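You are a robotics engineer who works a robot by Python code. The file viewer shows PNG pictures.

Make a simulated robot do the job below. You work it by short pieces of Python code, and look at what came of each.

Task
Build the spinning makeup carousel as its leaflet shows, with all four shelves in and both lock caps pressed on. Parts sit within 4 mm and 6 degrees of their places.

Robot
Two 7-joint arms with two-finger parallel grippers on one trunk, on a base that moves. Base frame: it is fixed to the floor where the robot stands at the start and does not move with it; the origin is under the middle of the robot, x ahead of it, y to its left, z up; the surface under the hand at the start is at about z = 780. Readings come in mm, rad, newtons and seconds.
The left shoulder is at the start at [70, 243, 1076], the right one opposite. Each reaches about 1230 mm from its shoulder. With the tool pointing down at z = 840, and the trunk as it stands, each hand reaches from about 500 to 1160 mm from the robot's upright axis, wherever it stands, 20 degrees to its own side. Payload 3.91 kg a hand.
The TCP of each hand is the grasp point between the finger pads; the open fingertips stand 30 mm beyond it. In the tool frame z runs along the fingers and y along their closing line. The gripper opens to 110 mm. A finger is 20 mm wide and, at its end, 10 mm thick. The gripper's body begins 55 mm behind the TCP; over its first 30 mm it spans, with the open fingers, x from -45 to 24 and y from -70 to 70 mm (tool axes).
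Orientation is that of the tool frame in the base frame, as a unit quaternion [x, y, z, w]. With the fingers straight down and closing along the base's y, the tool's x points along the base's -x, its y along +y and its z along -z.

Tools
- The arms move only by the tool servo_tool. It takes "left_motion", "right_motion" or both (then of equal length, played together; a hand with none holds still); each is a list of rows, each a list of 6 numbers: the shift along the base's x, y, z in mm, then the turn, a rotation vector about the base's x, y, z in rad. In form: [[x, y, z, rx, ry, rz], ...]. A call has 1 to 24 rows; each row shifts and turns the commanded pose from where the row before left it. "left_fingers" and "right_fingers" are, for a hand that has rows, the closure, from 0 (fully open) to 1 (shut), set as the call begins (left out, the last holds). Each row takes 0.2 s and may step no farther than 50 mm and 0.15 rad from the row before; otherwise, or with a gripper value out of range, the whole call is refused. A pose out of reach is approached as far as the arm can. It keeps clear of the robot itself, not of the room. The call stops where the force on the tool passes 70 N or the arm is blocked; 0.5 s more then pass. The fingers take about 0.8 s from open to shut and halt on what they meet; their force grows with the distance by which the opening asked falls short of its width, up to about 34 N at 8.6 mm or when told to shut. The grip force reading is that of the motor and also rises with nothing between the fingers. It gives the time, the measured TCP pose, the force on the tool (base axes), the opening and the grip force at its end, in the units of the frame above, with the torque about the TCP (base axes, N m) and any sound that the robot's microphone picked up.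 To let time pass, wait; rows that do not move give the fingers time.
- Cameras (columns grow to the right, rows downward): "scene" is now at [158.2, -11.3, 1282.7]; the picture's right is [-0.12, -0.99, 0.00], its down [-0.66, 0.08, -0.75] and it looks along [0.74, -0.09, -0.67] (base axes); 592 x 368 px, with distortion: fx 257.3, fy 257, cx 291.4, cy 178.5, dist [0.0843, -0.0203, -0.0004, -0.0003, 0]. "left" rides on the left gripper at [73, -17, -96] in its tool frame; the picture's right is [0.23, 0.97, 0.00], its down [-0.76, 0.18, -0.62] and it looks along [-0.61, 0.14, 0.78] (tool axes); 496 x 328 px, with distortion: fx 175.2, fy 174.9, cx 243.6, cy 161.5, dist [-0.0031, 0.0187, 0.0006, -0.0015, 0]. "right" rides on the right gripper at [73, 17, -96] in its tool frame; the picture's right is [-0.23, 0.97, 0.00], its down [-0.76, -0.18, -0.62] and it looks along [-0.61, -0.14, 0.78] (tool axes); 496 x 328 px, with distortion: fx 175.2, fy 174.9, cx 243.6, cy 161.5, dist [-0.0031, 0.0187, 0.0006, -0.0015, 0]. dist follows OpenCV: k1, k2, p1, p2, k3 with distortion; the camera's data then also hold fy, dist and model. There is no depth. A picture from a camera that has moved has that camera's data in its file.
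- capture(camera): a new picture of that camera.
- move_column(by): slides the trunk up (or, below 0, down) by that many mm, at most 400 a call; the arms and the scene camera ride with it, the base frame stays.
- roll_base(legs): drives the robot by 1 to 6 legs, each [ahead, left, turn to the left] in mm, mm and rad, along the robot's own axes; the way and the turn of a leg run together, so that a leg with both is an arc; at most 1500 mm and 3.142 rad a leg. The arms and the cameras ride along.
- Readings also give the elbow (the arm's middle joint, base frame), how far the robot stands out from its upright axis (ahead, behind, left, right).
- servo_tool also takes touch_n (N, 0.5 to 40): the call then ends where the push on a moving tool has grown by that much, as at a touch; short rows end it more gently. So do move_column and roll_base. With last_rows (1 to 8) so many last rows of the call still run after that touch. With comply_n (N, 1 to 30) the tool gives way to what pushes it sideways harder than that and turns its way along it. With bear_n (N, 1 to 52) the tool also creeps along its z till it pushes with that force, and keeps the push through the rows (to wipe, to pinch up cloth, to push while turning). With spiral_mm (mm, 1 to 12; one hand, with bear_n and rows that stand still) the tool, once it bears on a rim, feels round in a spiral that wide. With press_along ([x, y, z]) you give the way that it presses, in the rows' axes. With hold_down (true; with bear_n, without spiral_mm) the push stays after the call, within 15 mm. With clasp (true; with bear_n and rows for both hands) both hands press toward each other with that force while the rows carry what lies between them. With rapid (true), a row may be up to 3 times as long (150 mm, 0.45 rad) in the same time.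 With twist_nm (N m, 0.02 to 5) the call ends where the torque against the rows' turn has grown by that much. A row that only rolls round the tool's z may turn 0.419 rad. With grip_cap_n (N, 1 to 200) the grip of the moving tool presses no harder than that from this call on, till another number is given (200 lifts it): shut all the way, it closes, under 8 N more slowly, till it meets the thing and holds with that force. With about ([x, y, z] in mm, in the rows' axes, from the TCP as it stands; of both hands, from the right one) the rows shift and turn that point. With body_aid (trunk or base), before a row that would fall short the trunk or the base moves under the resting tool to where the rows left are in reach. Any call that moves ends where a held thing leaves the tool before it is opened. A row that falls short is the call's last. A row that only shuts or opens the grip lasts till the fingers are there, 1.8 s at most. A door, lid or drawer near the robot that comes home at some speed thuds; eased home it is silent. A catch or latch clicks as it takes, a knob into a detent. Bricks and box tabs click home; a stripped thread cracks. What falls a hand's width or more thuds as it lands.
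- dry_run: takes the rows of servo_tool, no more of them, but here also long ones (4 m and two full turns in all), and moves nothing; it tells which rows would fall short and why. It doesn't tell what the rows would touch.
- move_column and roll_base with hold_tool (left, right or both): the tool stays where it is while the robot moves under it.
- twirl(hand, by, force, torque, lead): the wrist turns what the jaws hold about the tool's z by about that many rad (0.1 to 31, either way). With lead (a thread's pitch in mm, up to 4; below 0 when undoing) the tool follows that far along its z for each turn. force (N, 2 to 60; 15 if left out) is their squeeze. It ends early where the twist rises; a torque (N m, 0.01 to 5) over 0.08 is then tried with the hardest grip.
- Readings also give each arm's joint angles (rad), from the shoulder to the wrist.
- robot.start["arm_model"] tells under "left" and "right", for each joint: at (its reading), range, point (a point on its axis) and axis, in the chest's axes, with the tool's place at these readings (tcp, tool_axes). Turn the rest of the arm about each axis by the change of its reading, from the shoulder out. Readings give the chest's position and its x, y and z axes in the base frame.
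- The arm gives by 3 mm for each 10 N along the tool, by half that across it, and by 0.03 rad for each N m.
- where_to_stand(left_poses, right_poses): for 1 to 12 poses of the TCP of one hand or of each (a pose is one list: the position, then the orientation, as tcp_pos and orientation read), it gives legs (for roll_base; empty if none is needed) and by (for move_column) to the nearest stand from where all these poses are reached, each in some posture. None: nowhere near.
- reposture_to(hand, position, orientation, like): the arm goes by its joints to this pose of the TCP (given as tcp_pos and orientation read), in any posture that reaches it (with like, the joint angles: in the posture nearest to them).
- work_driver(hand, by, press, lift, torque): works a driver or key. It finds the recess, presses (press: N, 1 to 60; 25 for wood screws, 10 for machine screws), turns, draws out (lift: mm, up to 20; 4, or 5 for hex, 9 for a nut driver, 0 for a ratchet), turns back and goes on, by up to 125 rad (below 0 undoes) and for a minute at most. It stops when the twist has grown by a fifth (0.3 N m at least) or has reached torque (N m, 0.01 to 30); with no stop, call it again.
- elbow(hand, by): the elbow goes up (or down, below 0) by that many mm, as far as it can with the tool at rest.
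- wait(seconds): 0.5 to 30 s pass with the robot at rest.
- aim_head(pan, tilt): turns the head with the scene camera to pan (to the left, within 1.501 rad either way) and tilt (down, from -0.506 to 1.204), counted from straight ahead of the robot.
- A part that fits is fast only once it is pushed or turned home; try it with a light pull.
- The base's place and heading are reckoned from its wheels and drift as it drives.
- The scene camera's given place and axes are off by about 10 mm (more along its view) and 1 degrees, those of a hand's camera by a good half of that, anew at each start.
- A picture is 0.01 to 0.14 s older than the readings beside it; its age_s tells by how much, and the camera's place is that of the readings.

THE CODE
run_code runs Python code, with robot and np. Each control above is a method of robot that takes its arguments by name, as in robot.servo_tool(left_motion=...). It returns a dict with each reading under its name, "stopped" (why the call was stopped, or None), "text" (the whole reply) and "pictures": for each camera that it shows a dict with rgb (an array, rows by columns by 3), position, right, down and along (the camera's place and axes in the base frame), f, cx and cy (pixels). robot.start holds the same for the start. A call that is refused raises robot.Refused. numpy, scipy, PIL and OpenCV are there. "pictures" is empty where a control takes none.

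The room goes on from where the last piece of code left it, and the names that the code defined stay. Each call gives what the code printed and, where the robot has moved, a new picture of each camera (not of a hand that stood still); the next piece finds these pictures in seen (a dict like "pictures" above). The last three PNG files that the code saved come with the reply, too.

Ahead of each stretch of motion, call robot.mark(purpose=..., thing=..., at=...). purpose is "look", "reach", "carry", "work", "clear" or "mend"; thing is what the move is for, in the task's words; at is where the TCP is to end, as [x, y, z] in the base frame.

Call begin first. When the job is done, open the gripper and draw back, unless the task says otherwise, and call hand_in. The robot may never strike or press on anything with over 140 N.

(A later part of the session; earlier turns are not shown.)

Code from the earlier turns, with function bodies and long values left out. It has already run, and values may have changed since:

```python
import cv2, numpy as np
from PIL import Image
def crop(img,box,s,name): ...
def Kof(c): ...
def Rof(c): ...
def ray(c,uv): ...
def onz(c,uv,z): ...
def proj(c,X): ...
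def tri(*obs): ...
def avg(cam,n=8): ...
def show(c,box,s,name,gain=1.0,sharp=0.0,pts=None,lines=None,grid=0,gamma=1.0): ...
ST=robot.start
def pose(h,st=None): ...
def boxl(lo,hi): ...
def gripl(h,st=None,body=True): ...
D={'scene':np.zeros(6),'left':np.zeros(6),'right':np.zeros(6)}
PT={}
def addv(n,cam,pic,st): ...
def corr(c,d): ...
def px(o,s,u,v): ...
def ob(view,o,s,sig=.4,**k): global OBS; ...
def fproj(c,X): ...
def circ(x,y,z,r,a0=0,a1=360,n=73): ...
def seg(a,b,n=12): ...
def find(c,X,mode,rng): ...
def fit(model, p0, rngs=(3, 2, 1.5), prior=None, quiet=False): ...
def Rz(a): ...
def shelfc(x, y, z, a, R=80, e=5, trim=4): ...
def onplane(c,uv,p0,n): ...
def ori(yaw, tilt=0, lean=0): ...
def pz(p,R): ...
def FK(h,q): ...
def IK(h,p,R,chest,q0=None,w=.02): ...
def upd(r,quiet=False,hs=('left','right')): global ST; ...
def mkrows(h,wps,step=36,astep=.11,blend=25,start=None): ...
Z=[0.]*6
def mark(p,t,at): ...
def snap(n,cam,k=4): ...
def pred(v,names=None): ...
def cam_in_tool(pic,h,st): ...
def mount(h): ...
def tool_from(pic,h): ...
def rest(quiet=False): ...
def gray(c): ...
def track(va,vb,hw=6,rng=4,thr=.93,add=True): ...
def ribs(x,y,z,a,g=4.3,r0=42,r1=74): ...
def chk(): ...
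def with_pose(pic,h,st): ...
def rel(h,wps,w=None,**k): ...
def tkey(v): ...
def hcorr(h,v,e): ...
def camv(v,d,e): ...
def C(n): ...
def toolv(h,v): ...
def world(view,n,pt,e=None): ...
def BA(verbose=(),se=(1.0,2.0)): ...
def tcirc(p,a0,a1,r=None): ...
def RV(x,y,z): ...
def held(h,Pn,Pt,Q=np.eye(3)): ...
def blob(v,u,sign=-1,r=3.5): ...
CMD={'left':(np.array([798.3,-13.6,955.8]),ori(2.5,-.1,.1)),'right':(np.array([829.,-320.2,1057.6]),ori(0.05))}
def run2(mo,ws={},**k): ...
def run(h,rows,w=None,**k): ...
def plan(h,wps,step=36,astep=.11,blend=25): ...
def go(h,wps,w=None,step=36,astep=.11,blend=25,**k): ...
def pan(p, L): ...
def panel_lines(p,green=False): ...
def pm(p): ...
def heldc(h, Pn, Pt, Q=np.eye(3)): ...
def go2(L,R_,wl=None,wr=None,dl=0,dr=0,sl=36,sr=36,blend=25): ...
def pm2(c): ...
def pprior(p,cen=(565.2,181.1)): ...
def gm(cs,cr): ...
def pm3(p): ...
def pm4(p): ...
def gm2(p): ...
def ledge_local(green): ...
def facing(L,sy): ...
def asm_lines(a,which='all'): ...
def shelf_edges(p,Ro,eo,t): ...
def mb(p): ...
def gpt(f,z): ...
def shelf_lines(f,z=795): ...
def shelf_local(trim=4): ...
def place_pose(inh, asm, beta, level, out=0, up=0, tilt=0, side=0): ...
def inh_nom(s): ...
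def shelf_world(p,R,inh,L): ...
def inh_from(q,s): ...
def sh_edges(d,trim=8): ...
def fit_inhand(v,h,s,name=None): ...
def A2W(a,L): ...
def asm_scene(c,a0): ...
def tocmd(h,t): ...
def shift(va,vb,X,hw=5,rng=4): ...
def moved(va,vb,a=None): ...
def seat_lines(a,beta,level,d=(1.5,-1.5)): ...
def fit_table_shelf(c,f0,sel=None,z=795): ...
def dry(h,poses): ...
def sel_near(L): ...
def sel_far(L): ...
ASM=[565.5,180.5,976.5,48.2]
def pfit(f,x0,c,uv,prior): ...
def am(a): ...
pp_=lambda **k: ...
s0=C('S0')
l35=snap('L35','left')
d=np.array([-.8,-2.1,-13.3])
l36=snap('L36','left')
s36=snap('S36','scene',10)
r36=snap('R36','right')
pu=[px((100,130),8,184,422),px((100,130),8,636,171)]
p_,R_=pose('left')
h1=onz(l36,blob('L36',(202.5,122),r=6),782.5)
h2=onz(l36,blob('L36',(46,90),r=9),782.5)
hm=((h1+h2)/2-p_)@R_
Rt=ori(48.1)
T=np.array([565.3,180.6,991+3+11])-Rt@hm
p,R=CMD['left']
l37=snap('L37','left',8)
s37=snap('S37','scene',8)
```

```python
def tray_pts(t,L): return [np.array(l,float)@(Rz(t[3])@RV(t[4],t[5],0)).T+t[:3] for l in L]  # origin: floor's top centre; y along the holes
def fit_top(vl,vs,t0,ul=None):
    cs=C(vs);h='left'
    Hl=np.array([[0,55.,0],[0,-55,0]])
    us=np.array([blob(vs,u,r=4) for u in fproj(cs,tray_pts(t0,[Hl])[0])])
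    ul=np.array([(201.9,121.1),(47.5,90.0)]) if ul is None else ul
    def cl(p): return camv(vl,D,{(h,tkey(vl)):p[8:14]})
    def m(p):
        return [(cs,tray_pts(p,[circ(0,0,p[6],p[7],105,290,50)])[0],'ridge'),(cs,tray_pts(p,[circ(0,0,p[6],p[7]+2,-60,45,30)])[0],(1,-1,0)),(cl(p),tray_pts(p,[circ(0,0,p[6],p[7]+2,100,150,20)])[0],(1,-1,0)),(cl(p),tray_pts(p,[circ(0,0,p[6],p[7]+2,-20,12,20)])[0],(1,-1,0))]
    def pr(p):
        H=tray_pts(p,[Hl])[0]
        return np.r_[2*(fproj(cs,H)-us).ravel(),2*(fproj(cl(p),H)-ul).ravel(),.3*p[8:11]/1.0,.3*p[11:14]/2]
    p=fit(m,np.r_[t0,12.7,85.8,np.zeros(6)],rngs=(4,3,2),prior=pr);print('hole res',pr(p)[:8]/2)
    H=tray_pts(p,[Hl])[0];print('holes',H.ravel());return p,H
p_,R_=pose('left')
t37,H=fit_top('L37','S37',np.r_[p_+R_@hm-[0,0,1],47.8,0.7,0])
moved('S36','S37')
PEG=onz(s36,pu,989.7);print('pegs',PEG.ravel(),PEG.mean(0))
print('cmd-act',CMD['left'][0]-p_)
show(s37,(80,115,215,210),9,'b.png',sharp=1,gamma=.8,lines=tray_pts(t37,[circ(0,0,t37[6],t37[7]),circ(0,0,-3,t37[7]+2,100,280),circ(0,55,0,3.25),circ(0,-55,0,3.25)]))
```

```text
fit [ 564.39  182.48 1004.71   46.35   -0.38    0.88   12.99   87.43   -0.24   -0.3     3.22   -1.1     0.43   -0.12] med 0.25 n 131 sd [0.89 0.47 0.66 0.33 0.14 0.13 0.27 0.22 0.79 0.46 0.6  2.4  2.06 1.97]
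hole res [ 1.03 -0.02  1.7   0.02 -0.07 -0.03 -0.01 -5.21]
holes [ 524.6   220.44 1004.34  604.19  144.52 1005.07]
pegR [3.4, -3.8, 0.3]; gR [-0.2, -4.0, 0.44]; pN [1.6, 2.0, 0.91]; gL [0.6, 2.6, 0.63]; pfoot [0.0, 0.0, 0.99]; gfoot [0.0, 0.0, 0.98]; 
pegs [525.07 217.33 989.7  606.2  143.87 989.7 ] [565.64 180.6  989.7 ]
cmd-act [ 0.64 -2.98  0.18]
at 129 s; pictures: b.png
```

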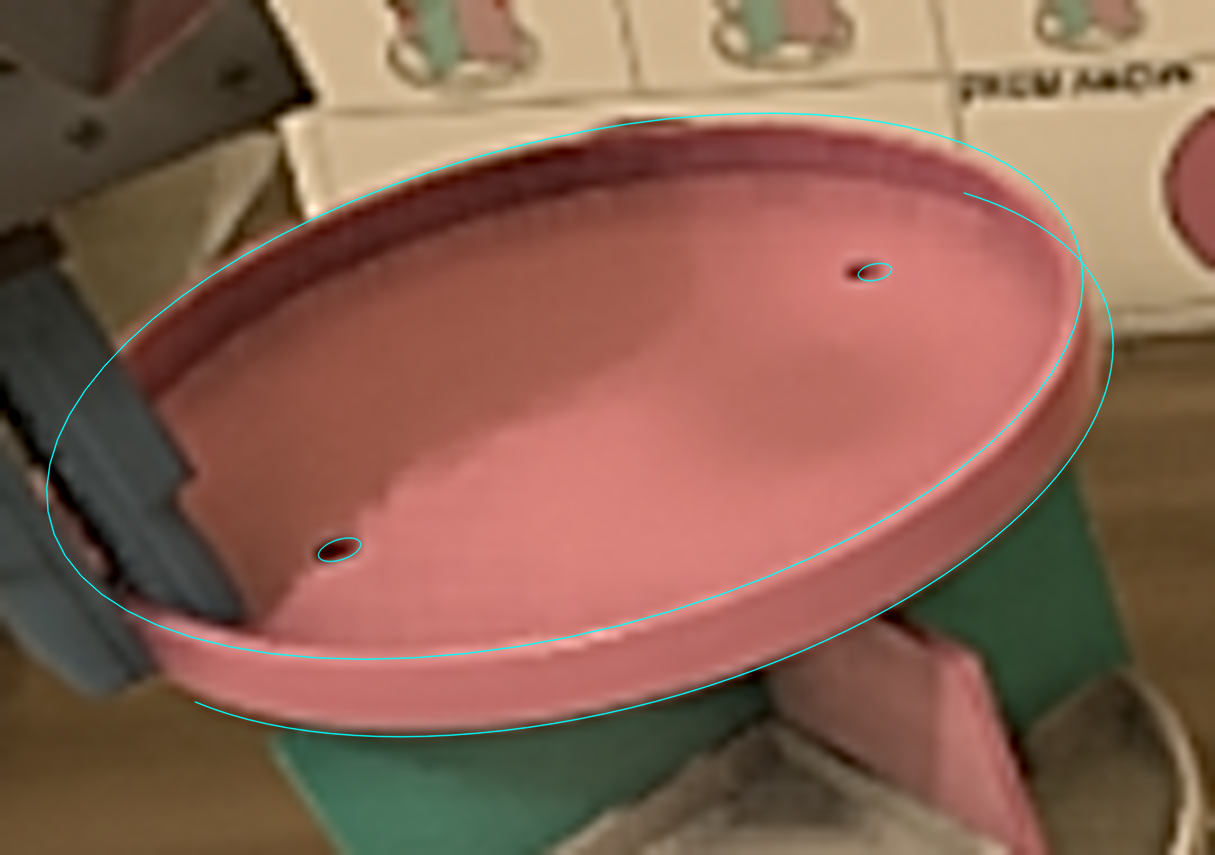

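```python
ul=np.array([(201.9,121.1),(47.5,90.0)])
us=np.array([px((50,90),7,470,601),px((50,90),7,879,386)])
H=np.array([tri((s37,us[i]),(l37,ul[i]))[0] for i in(0,1)])
print([tri((s37,us[i]),(l37,ul[i])) for i in(0,1)],np.linalg.norm(H[0]-H[1]),np.degrees(np.arctan2(*(H[0]-H[1])[1::-1])),(H-p_)@R_)
print('screws',fproj(s37,[world('S37',n,PT) for n in('L_s0','L_s1')])-[px((50,90),7,393,234),px((50,90),7,276,278)])
Hl=np.array([[0,55.,0],[0,-55,0]])
def scene_top(cs,t0,us,zc):
    m=lambda p:[(cs,tray_pts(p,[circ(0,0,p[6],p[7],105,290,50)])[0],'ridge'),(cs,tray_pts(p,[circ(0,0,p[6]-.5,p[7]+1.8,-60,45,30)])[0],(1,-1,0))]
    pr=lambda p:np.r_[np.tile((fproj(cs,tray_pts(p,[Hl])[0])-us).ravel(),4),np.full(4,p[2]-zc)]
    p=fit(m,np.r_[t0,12.7,85.8],rngs=(3,2,1.5),prior=pr);print('hole res',pr(p)[:4],'holes',tray_pts(p,[Hl])[0].ravel());return p
t37=scene_top(s37,np.r_[H.mean(0),47.6,.7,0],us,H[:,2].mean())
show(s37,(80,115,215,210),9,'b.png',sharp=1,gamma=.8,lines=tray_pts(t37,[circ(0,0,t37[6],t37[7]),circ(0,0,-3,t37[7]+2,100,280),circ(0,55,0,3.25),circ(0,-55,0,3.25)]))
show(l37,(0,0,300,200),5,'a.png',sharp=1,gamma=.8,lines=tray_pts(t37,[circ(0,0,t37[6],t37[7],-70,170),circ(0,55,0,3.25),circ(0,-55,0,3.25)])+[circ(565.3,181.1,811.5,86)])
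```

```text
[(array([ 522.24,  219.33, 1006.64]), [array([ 0.1, -0. ]), array([0.2, 0.1])]), (array([ 605.17,  147.57, 1004.78]), [array([ 0., -0.]), array([ 0.2, -0. ])])] 109.68638907888652 139.13045592698145 [[   0.79  -30.72   31.35]
 [  -1.24 -140.37   33.26]]
screws [[-0.64 -0.02]
 [-0.4   0.04]]
fit [ 563.58  182.67 1005.7    46.97   -0.05    1.2    12.69   88.35] med 0.14 n 97 sd [0.43 0.34 0.15 0.59 0.16 0.16 0.29 0.36]
hole res [ 0.05  0.01  1.08 -0.14] holes [ 523.37  220.2  1005.65  603.78  145.14 1005.75]
at 129 s; pictures: b.png, a.png
```

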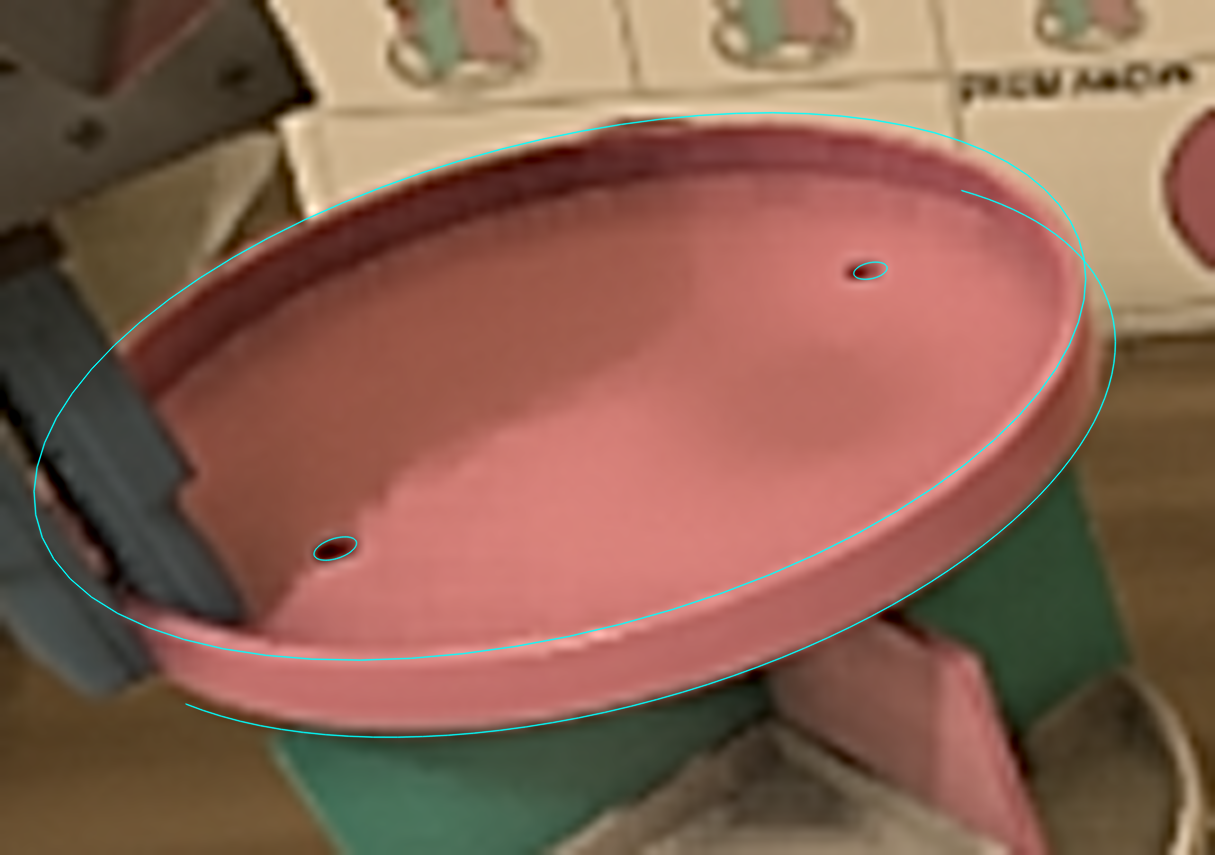

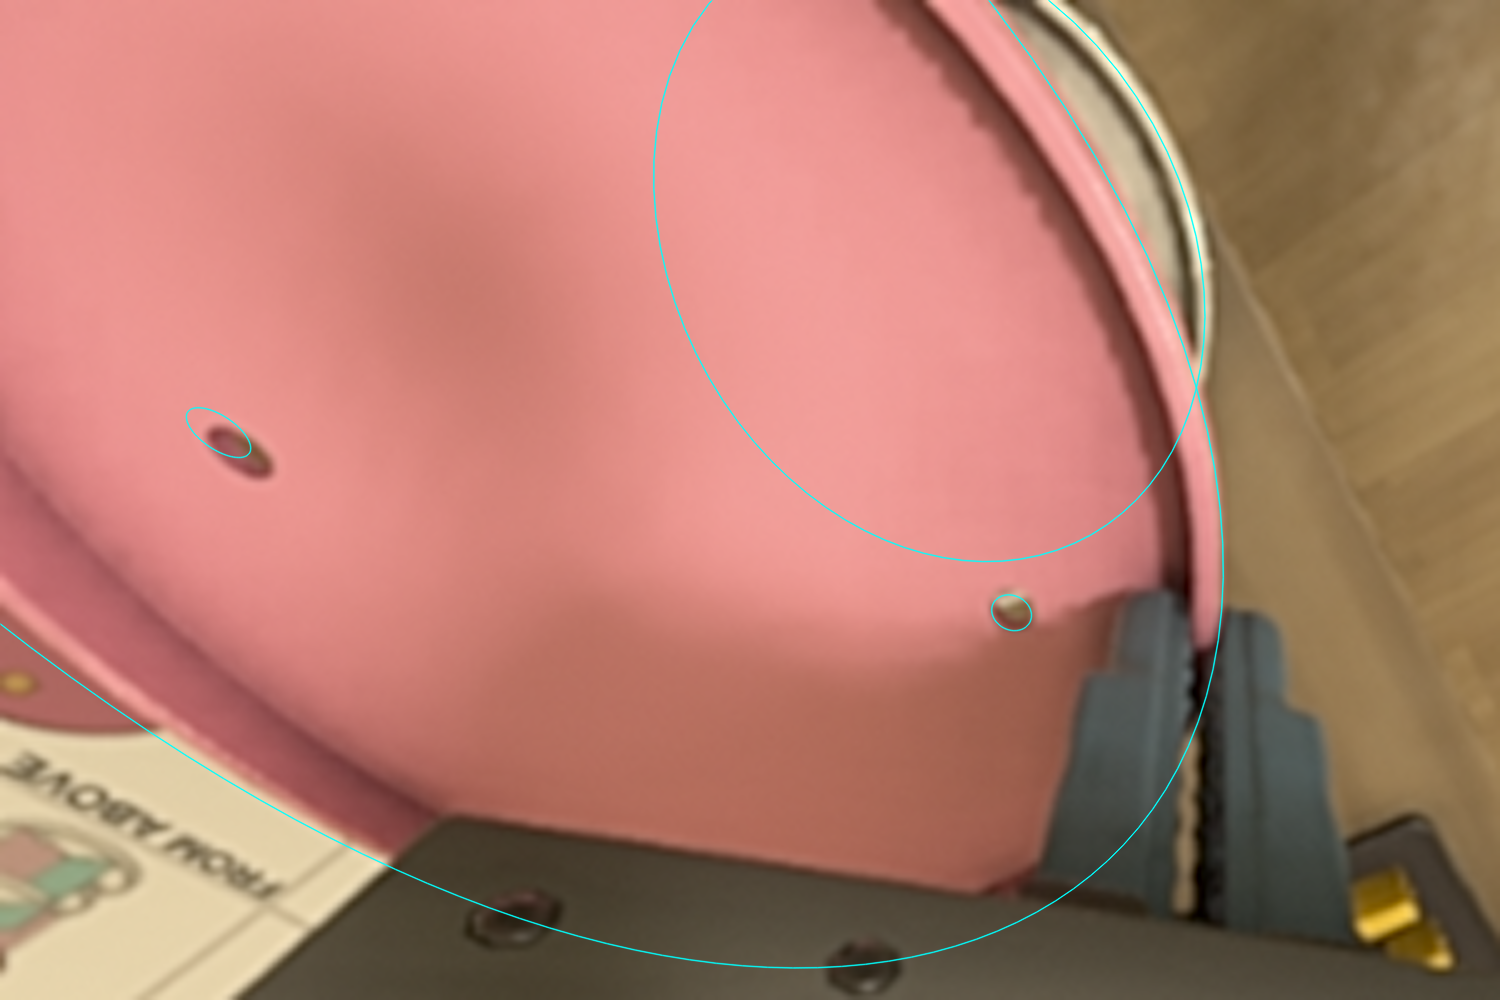

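```python
HT=np.array([[0.3,-30.8,32.3],[-1.0,-140.6,33.4]])
Q=Rz(-.75)@Rz(48)@RV(-1.1,-.3,0)@Rz(-48)
t=heldc('left',[523.0,219.2,1005.7],[525.0,217.5,994.3],Q)
t=(t[0]+[-.3,1.5,0],t[1])
r=go('left',[t],step=4,astep=.02,touch_n=2.5)
rest()
l38=snap('L38','left',10);s38=snap('S38','scene',10)
p_,R_=pose('left');print('kin holes',(HT@R_.T+p_).ravel())
def pegl(P,z0=976.3): return [circ(*P,2.1,n=25),circ(P[0],P[1],P[2]-1,3,n=25)]
def holeview(v,name):
    c=C(v);ims=[]
    for box,i in(((190,110,214,132),0),((35,79,59,101),1)):
        for ln in(None,pegl(PEG[i])):
            show(c,box,18,'t.png',sharp=1.5,gamma=.9,lines=ln);ims.append(np.array(Image.open('t.png')))
    import os;os.remove('t.png')
    Image.fromarray(np.vstack([np.hstack(ims[:2]),np.hstack(ims[2:])])).save(name)
holeview('L38','a.png')
show(s38,(105,135,195,200),14,'b.png',sharp=1,gamma=.9,lines=[circ(P_[0],P_[1],z,3.25,n=25) for P_,z in zip(PEG,(HT@R_.T+p_)[:,2])])
```

```text
left [ 501.9  240.6 1026.8] ypr [47.54 -0.6  -0.23] w 3.8 g 34.3 F [-0.7, -0.3, -0.7] M [0.05, 0.08, -0.03]
  t 130.9 stopped: stopped in row 5 (left hand): the force on the tool changed by as much as was asked; the commanded pose now lies on the row's line, as far along as the tool got {"left joints allow a turn about the tool's z of": [5.061, -0.873], 'stopped in row 5 (left hand)': "the force on the tool changed by as much as was asked; the commanded pose now lies on the row's line, as far along as the tool got"}
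rest left [ 501.08  241.64 1026.44] ypr [47.52 -0.57 -0.16] moved [0. 0. 0.]
rest right [ 545.72 -558.91  879.68] ypr [ 0.14  0.19 -0.11] moved [0. 0. 0.]
kin holes [523.89 220.47 994.45 605.75 147.27 994.45]
at 131 s; pictures: scene, left, a.png, b.png
```

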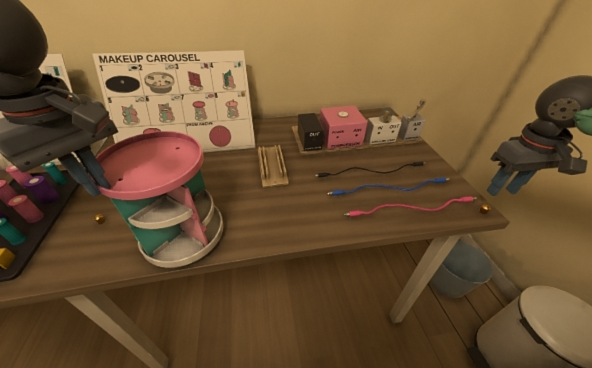

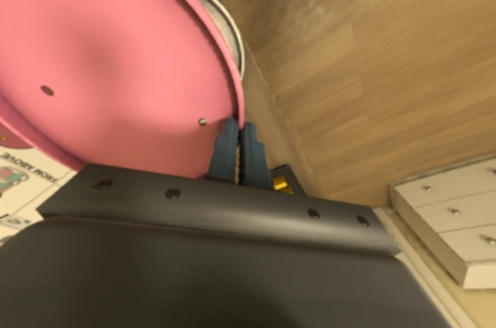

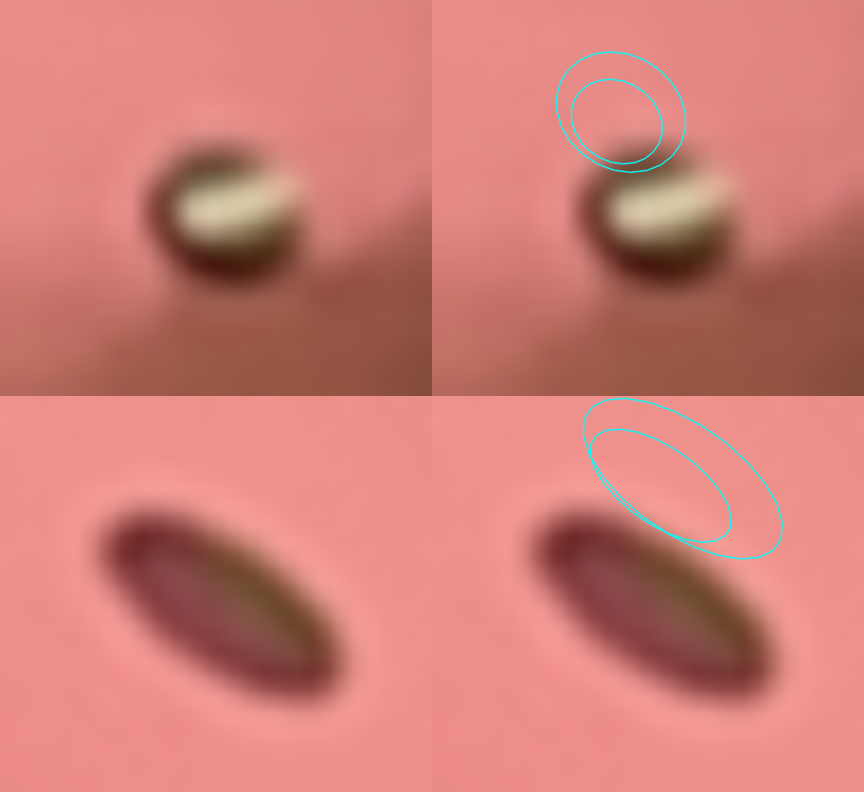

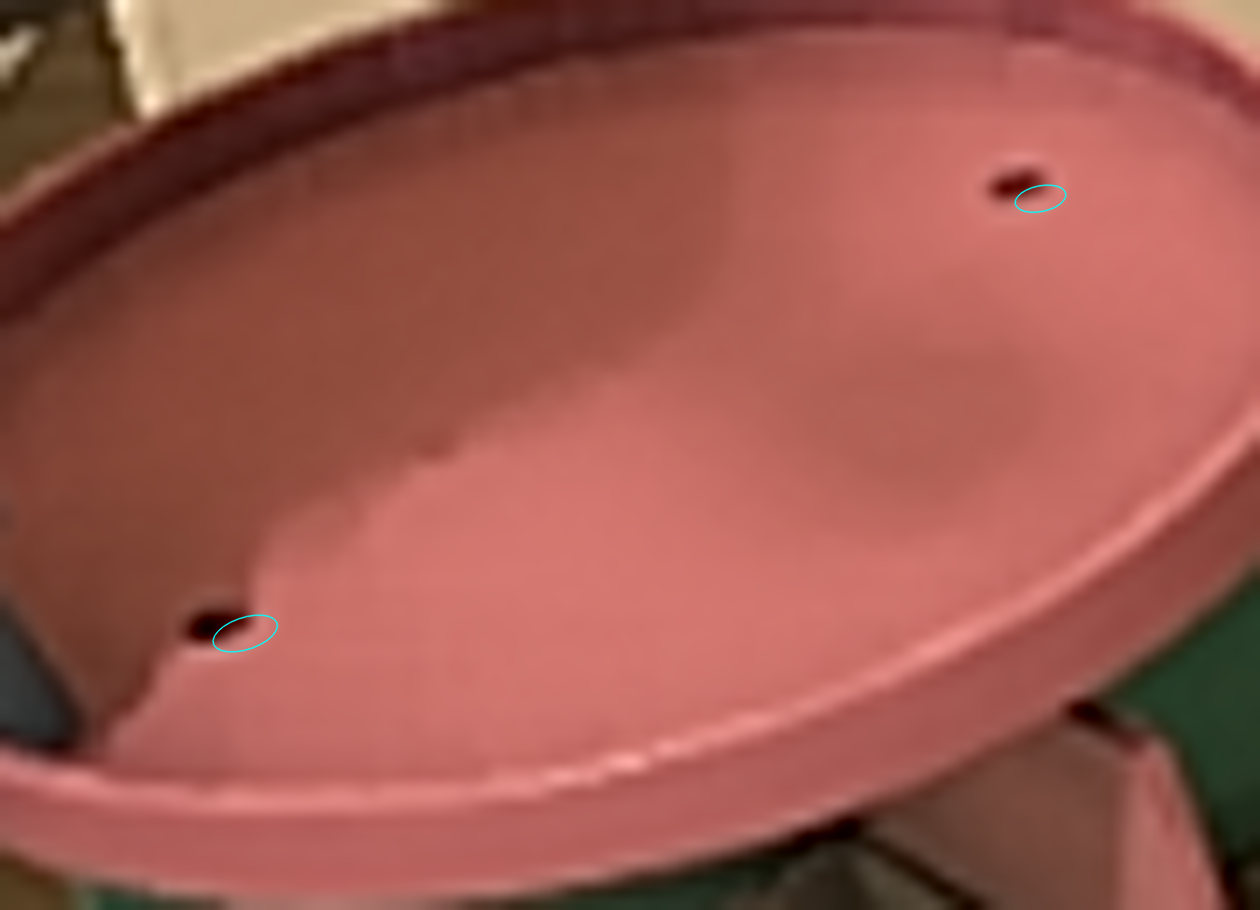

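```python
r=run('left',[[.2,-.6,.8,0,0,0],[.4,-1.3,0,0,0,0],[.3,-1.2,0,0,0,-.002],Z])
rest()
l39=snap('L39','left',10);s39=snap('S39','scene',10)
p_,R_=pose('left');print('kin holes',(HT@R_.T+p_).ravel())
holeview('L39','a.png')
show(s39,(105,135,195,200),14,'b.png',sharp=1,gamma=.9,lines=[circ(P_[0],P_[1],z,3.25,n=25) for P_,z in zip(PEG,(HT@R_.T+p_)[:,2])])
```

```text
left [ 502.8  237.6 1028.7] ypr [47.54 -1.07 -0.15] w 3.8 g 34.4 F [-0.5, 0.2, -1.0] M [0.08, 0.08, 0.01]
  t 131.9 stopped: None {"left joints allow a turn about the tool's z of": [5.061, -0.873]}
rest left [ 502.59  238.09 1028.27] ypr [47.44 -0.96 -0.11] moved [-0.21  0.49 -0.43]
rest right [ 545.45 -558.92  879.91] ypr [ 0.13  0.19 -0.13] moved [ 2.15  0.68 -1.39]
kin holes [525.51 216.72 996.49 607.27 143.41 997.23]
at 132 s; pictures: scene, left, a.png, b.png
```

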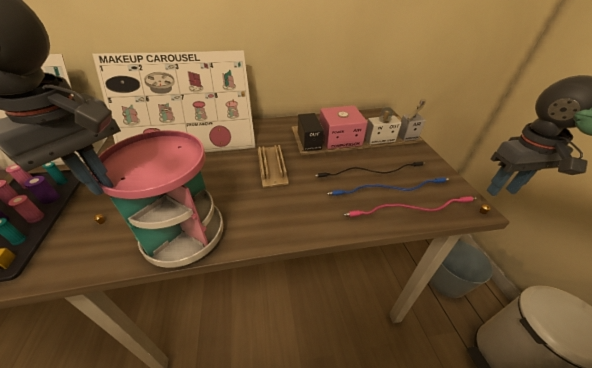

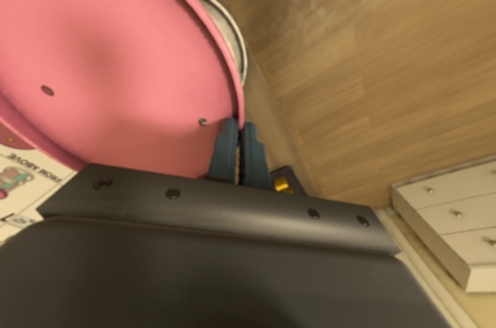

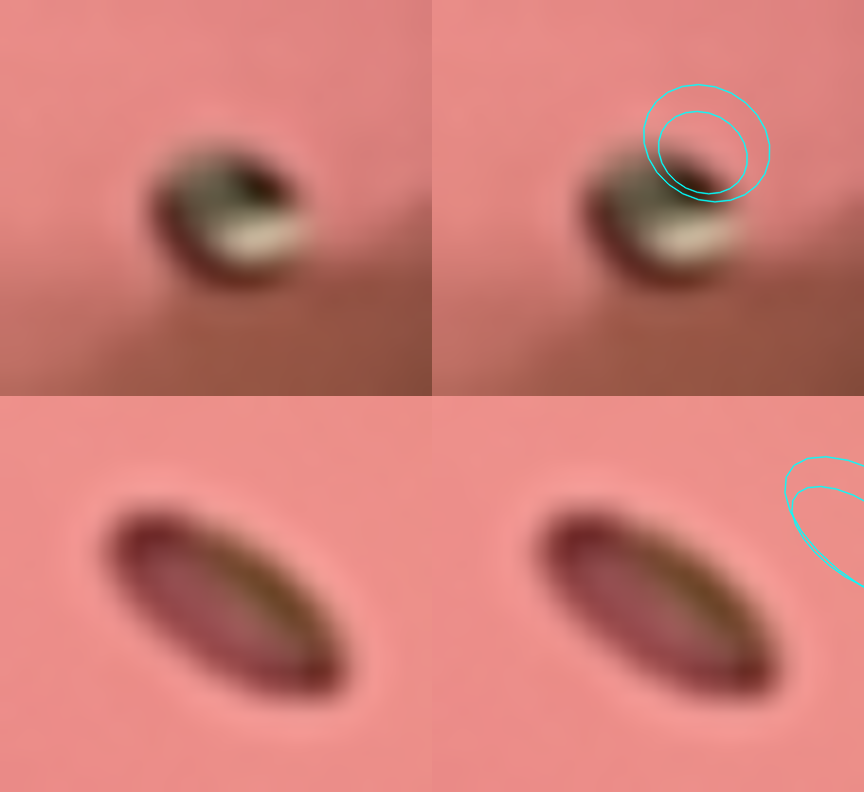

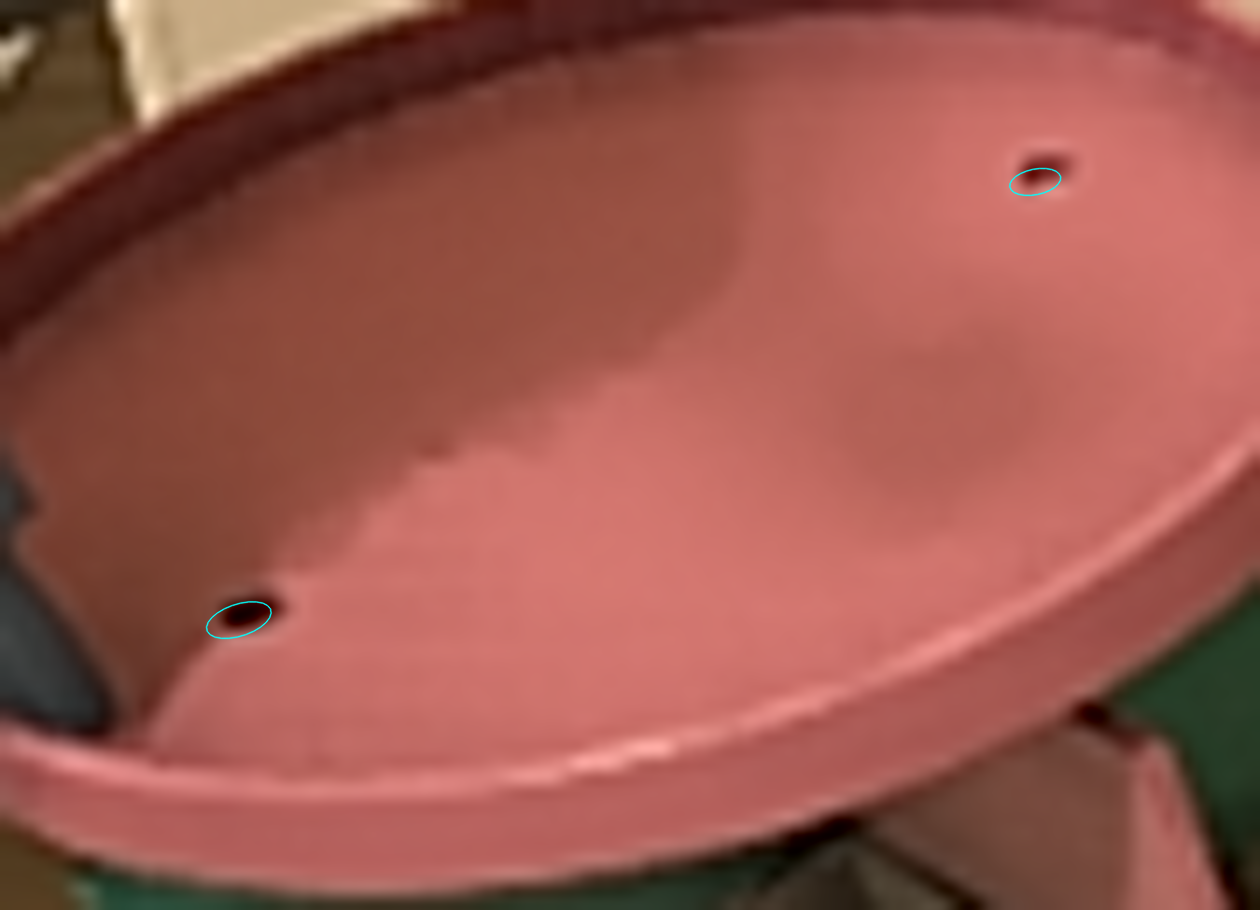

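```python
r=run('left',[[-.6,.5,-.6,0,0,0]]+[[0,0,-1,0,0,0]]*5+[[0,0,-2,0,0,0]]*7,touch_n=3.5)
rest()
l40=snap('L40','left',6);s40=snap('S40','scene',6)
p_,R_=pose('left');print('kin holes',(HT@R_.T+p_).ravel())
holeview('L40','a.png');moved('S39','S40')
show(s40,(95,125,215,215),10,'b.png',sharp=1,gamma=.9)
```

```text
left [ 502.   238.6 1012.8] ypr [47.54 -1.02 -0.05] w 3.8 g 33.9 F [-0.4, -0.3, 0.4] M [0.06, 0.08, 0.0]
  t 135.0 stopped: stopped in row 13 (left hand): the force on the tool changed by as much as was asked; the commanded pose now lies on the row's line, as far along as the tool got {"left joints allow a turn about the tool's z of": [5.061, -0.873], 'stopped in row 13 (left hand)': "the force on the tool changed by as much as was asked; the commanded pose now lies on the row's line, as far along as the tool got"}
rest left [ 501.76  239.22 1013.54] ypr [47.6  -1.14 -0.05] moved [0. 0. 0.]
rest right [ 545.45 -558.92  879.91] ypr [ 0.13  0.19 -0.13] moved [0. 0. 0.]
kin holes [524.79 217.82 981.86 606.75 144.74 982.95]
pegR [4.0, -4.0, 0.28]; gR [0.2, 4.0, 0.96]; pN [2.0, 4.0, 0.6]; gL [1.4, 4.0, 0.79]; pfoot [0.0, 0.0, 0.99]; gfoot [0.0, 0.0, 1.0];
at 135 s; pictures: scene, left, a.png, b.png
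```

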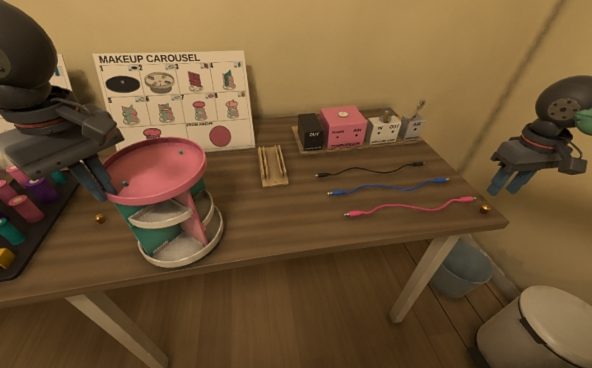

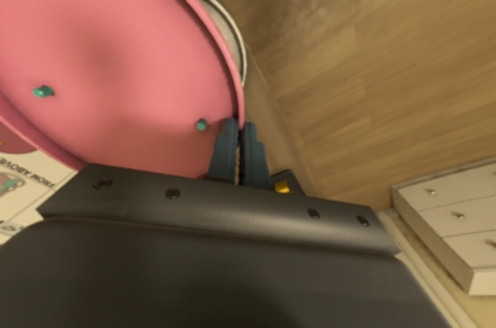

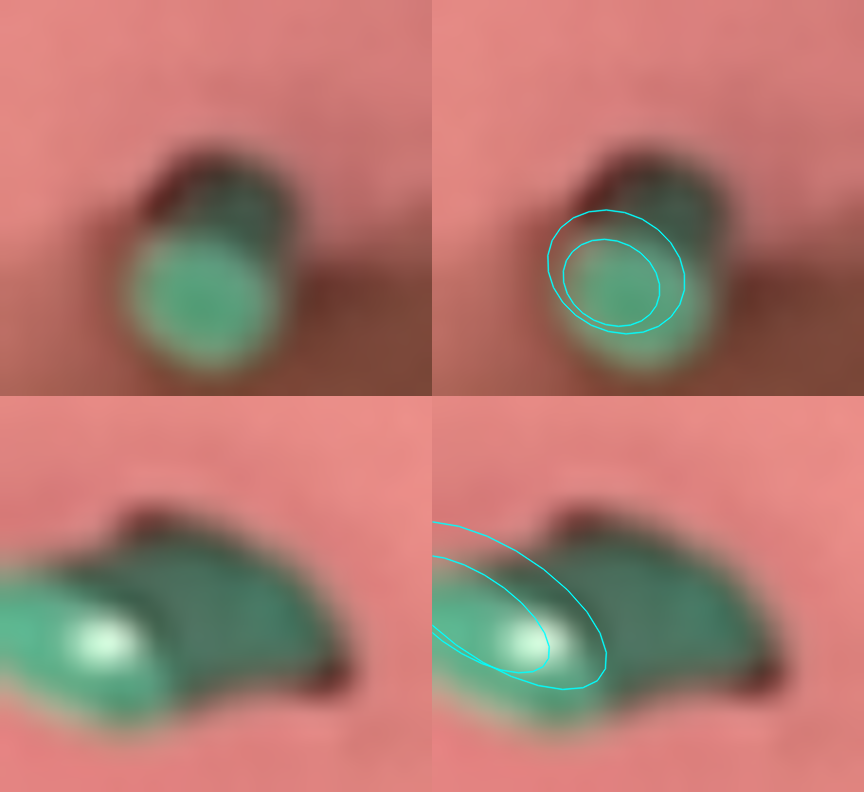

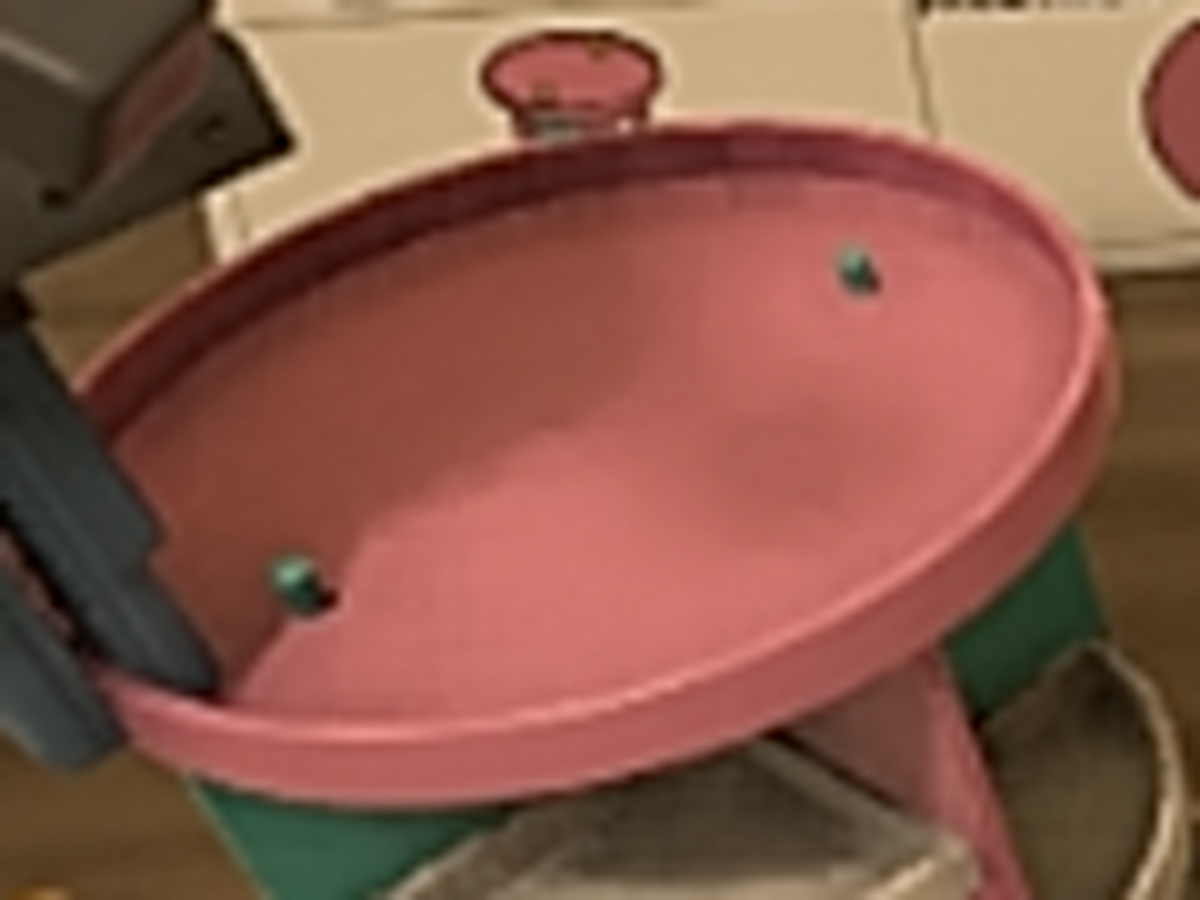

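```python
c2h=tri((r36,px((215,70),14,477,585)),(C('S0'),px((450,180),14,528,387)));print('cap2 head',c2h)
c1h=tri((C('L21'),px((290,155),22,478,500)),(C('L13'),px((165,105),22,430,455)),(C('S0'),(97.2,217.6)));print('cap1 head',c1h)
print('head dia',np.linalg.norm(np.diff(onz(r36,[px((215,70),14,360,600),px((215,70),14,594,570)],c2h[0][2]),axis=0)))
print('stem front',onz(r36,[px((215,70),14,468,412),px((215,70),14,385,490),px((215,70),14,556,470)],779.7))
mark('clear','top tray',[502,239,1045])
run('left',[[0,0,-.5,0,0,0]],w=20)
rest();l41=snap('L41','left',6)
p,R=CMD['left']
mark('reach','lock caps',[c1h[0][0],c1h[0][1],814])
run('left',[[0,0,8,0,0,0],[0,0,14,0,0,0],[0,0,8,0,0,0]])
go2([([520,340,1040],ori(40)),([637,383.3,960],ori(25)),[637,383.3,842]],[tocmd('right',(np.r_[c2h[0][:2],842],ori(0)))],wl=36,blend=35,sr=20,dr=8)
rest()
l42=snap('L42','left',6);r42=snap('R42','right',6);s42=snap('S42','scene',10)
show(l42,(210,85,270,145),12,'a.png',sharp=1,gamma=.8,grid=10)
show(r42,(215,90,275,150),12,'b.png',sharp=.5,gamma=.8,grid=10)
show(s42,(95,125,235,275),8,'c.png',sharp=1,gamma=.9)
```

```text
cap2 head (array([ 545.3 , -553.79,  796.41]), [array([-0.3, -0.5]), array([-0.2, -0.2])])
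cap1 head (array([640.13, 386.22, 790.43]), [array([ 0.6, -1. ]), array([-0.6,  0.2]), array([ 0.1, -0.4])])
head dia 17.743580468380955
stem front [[ 538.78 -552.34  779.7 ]
 [ 543.4  -560.15  779.7 ]
 [ 544.88 -546.45  779.7 ]]
left [ 502.2  238.7 1012.7] ypr [47.65 -1.02 -0.05] w 19.8 g 0.0 F [0.2, 0.3, 0.0] M [-0.02, -0.01, 0.0]
  t 135.5 stopped: None {"left joints allow a turn about the tool's z of": [5.061, -0.873]}
rest left [ 502.    239.35 1013.47] ypr [47.6  -1.02 -0.04] moved [-0.2   0.65  0.77]
rest right [ 545.46 -558.82  879.91] ypr [ 0.13  0.19 -0.13] moved [ 2.16  0.78 -1.39]
left [ 501.6  237.6 1042.4] ypr [47.65 -1.02 -0.05] w 19.8 g 0.2 F [0.2, -0.3, 0.1] M [-0.05, 0.02, -0.02]
  t 136.5 stopped: None {"left joints allow a turn about the tool's z of": [5.061, -0.873]}
left [636.6 381.3 840.1] ypr [24.71 -0.14 -0.09] w 35.8 g 0.0 F [0.0, 1.1, -0.3] M [0.02, -0.02, 0.01]
right [ 543.6 -554.3  841.9] ypr [ 0.23  0.11 -0.23] w 35.8 g 0.1 F [-0.4, -0.4, 1.0] M [0.02, -0.02, -0.03]
  t 139.7 stopped: None {"left joints allow a turn about the tool's z of": [4.189, -1.571], "right joints allow a turn about the tool's z of": [5.585, -0.349]}
rest left [637.84 380.66 841.39] ypr [24.66 -0.1  -0.17] moved [ 1.24 -0.64  1.29]
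rest right [ 545.72 -553.92  841.44] ypr [ 0.26  0.14 -0.14] moved [ 2.12  0.38 -0.46]
at 140 s; pictures: scene, right, left, a.png, b.png, c.png
```

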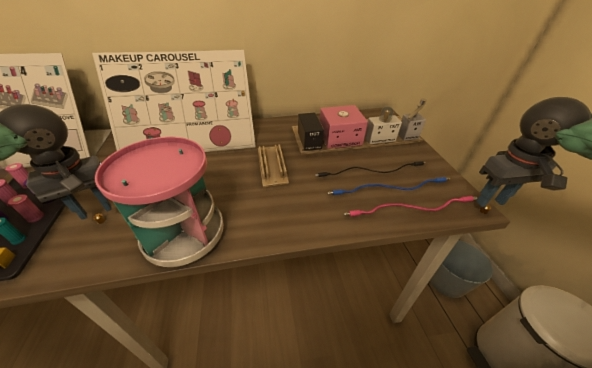

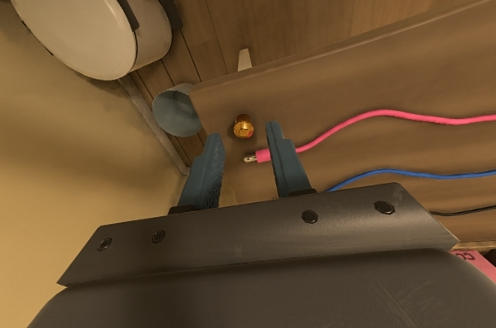

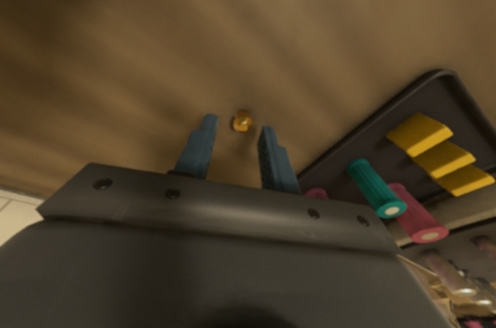

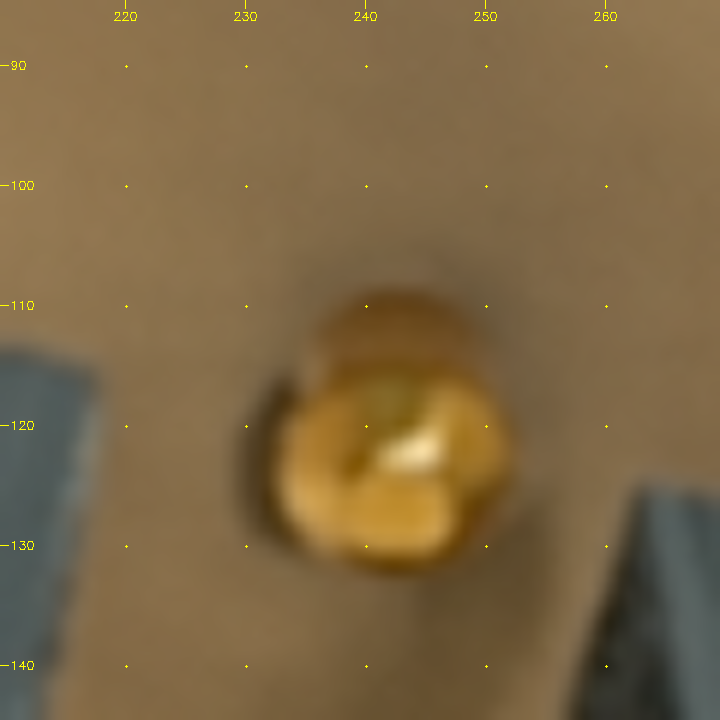

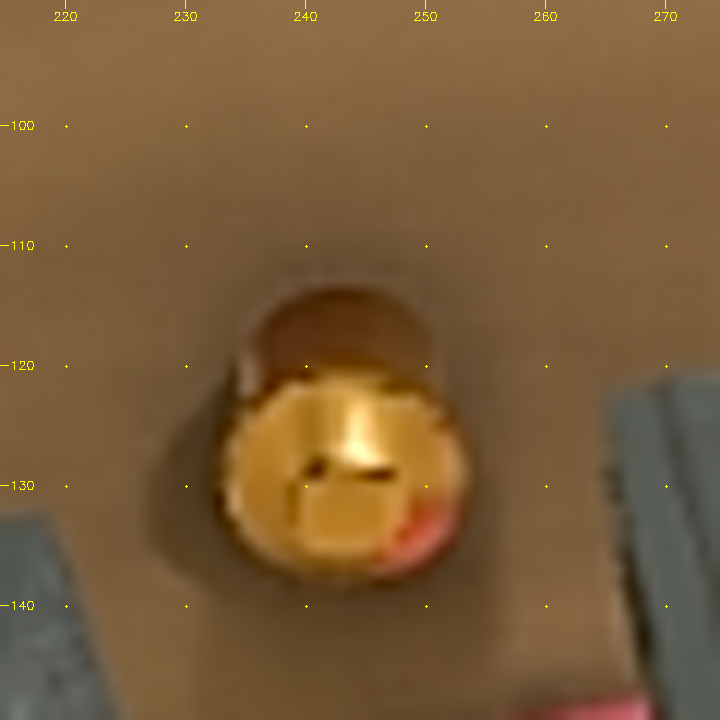

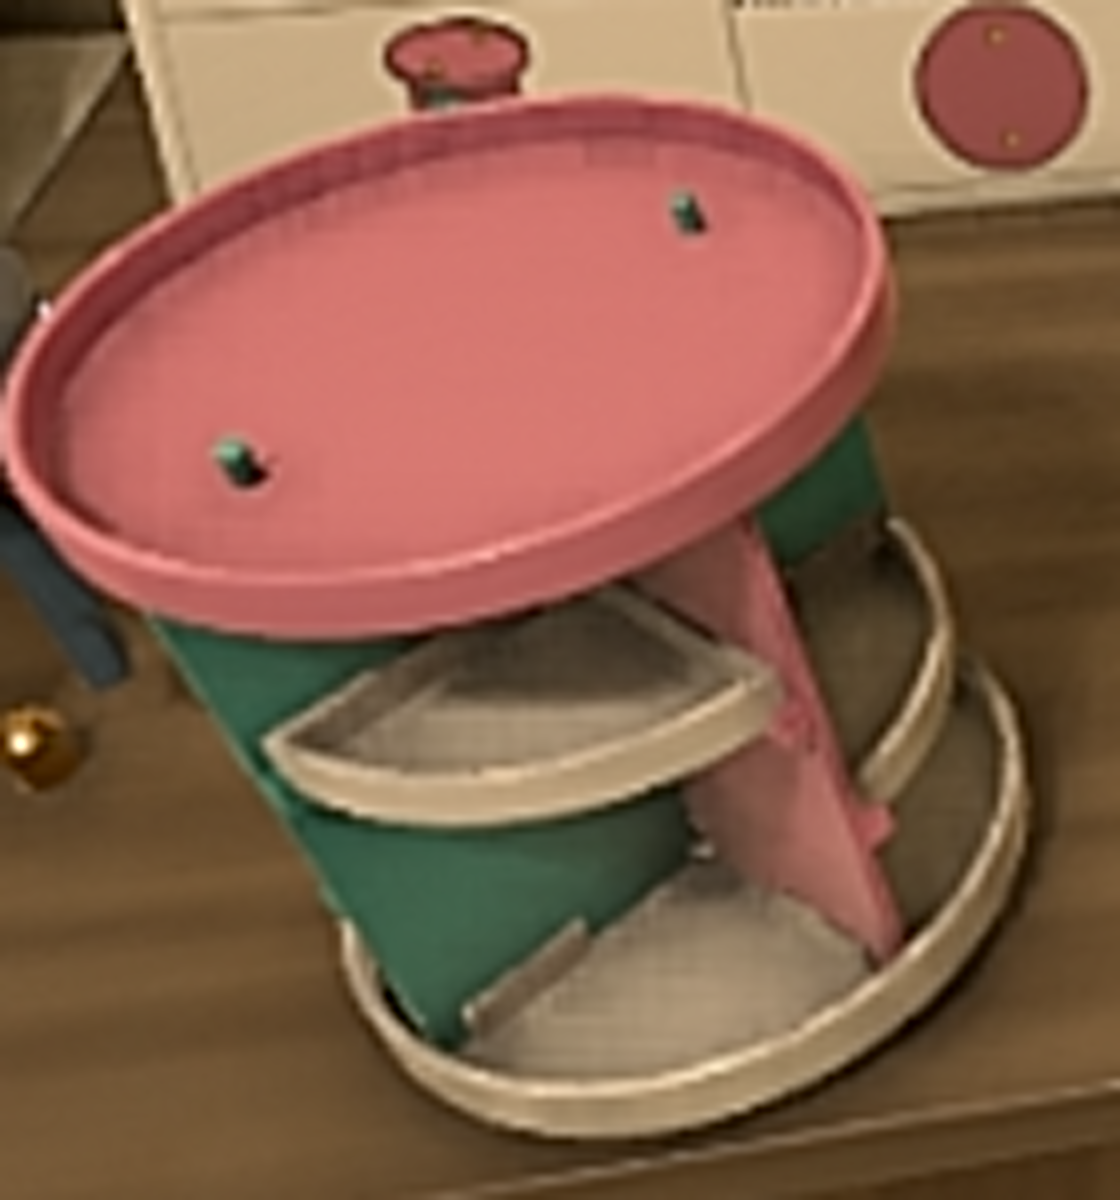

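```python
def capl(x,y,z,hh=13.5,rs=7.8,rh=9.,ht=18.5,rt=3.9): return [circ(x,y,z,rs,n=37),circ(x,y,z+hh,rh,n=37),circ(x,y,z+ht,rt,n=37)]
print('R base front/left/right',onz(r42,[px((215,90),12,*u) for u in[(341,286),(252,360),(436,365)]],779.7))
for z in(791,793,795): print(z,'head',onz(r42,px((215,90),12,345,476),z),onz(r42,[px((215,90),12,*u) for u in[(223,483),(468,468)]],z)[:,1],'top',onz(r42,px((215,90),12,352,515),z+5),'L head',onz(l42,px((210,85),12,396,463),z))
print('L base front',onz(l42,px((210,85),12,400,290),779.7))
c2=fit(lambda p:[(r42,circ(p[0],p[1],779.7,p[3],110,230,20),'edge'),(r42,circ(p[0],p[1],p[2],p[4],-120,100,30),'edge')],[546,-553.8,793,7.8,9],rngs=(2,1.5,1.2),prior=lambda p:[(p[3]-7.8)/.3])
c1=fit(lambda p:[(l42,circ(p[0],p[1],779.7,c2[3],160,270,20),'edge'),(l42,circ(p[0],p[1],c2[2],c2[4],-80,140,30),'edge')],onz(l42,px((210,85),12,396,463),c2[2])[:2],rngs=(2,1.5,1.2))
show(l42,(210,85,270,145),12,'a.png',sharp=1,gamma=.8,lines=capl(*c1,779.7,c2[2]-779.7,c2[3],c2[4]))
show(r42,(215,90,275,150),12,'b.png',sharp=.5,gamma=.8,lines=capl(*c2[:2],779.7,c2[2]-779.7,c2[3],c2[4]))
pu2=[px((95,125),8,232,448),px((95,125),8,684,201)];print(onz(s42,pu2,989.7))
```

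```text
R base front/left/right [[ 538.4  -552.99  779.7 ]
 [ 542.87 -561.29  779.7 ]
 [ 546.55 -547.08  779.7 ]]
791 head [ 548.69 -555.06  791.  ] [-564.34 -545.73] top [ 549.39 -554.7   796.  ] L head [638.76 385.45 791.  ]
793 head [ 547.65 -554.83  793.  ] [-563.98 -545.63] top [ 548.3  -554.47  798.  ] L head [637.96 384.85 793.  ]
795 head [ 546.61 -554.6   795.  ] [-563.62 -545.52] top [ 547.21 -554.23  800.  ] L head [637.16 384.24 795.  ]
L base front [631.02 379.88 779.7 ]
fit [ 545.94 -554.56  796.57    7.82    8.77] med 0.12 n 51 sd [0.14 0.07 0.4  0.09 0.1 ]
fit [637.11 384.08] med 0.26 n 50 sd [0.09 0.11]
[[526.24 217.26 989.7 ]
 [607.01 143.25 989.7 ]]
at 140 s; pictures: a.png, b.png
```

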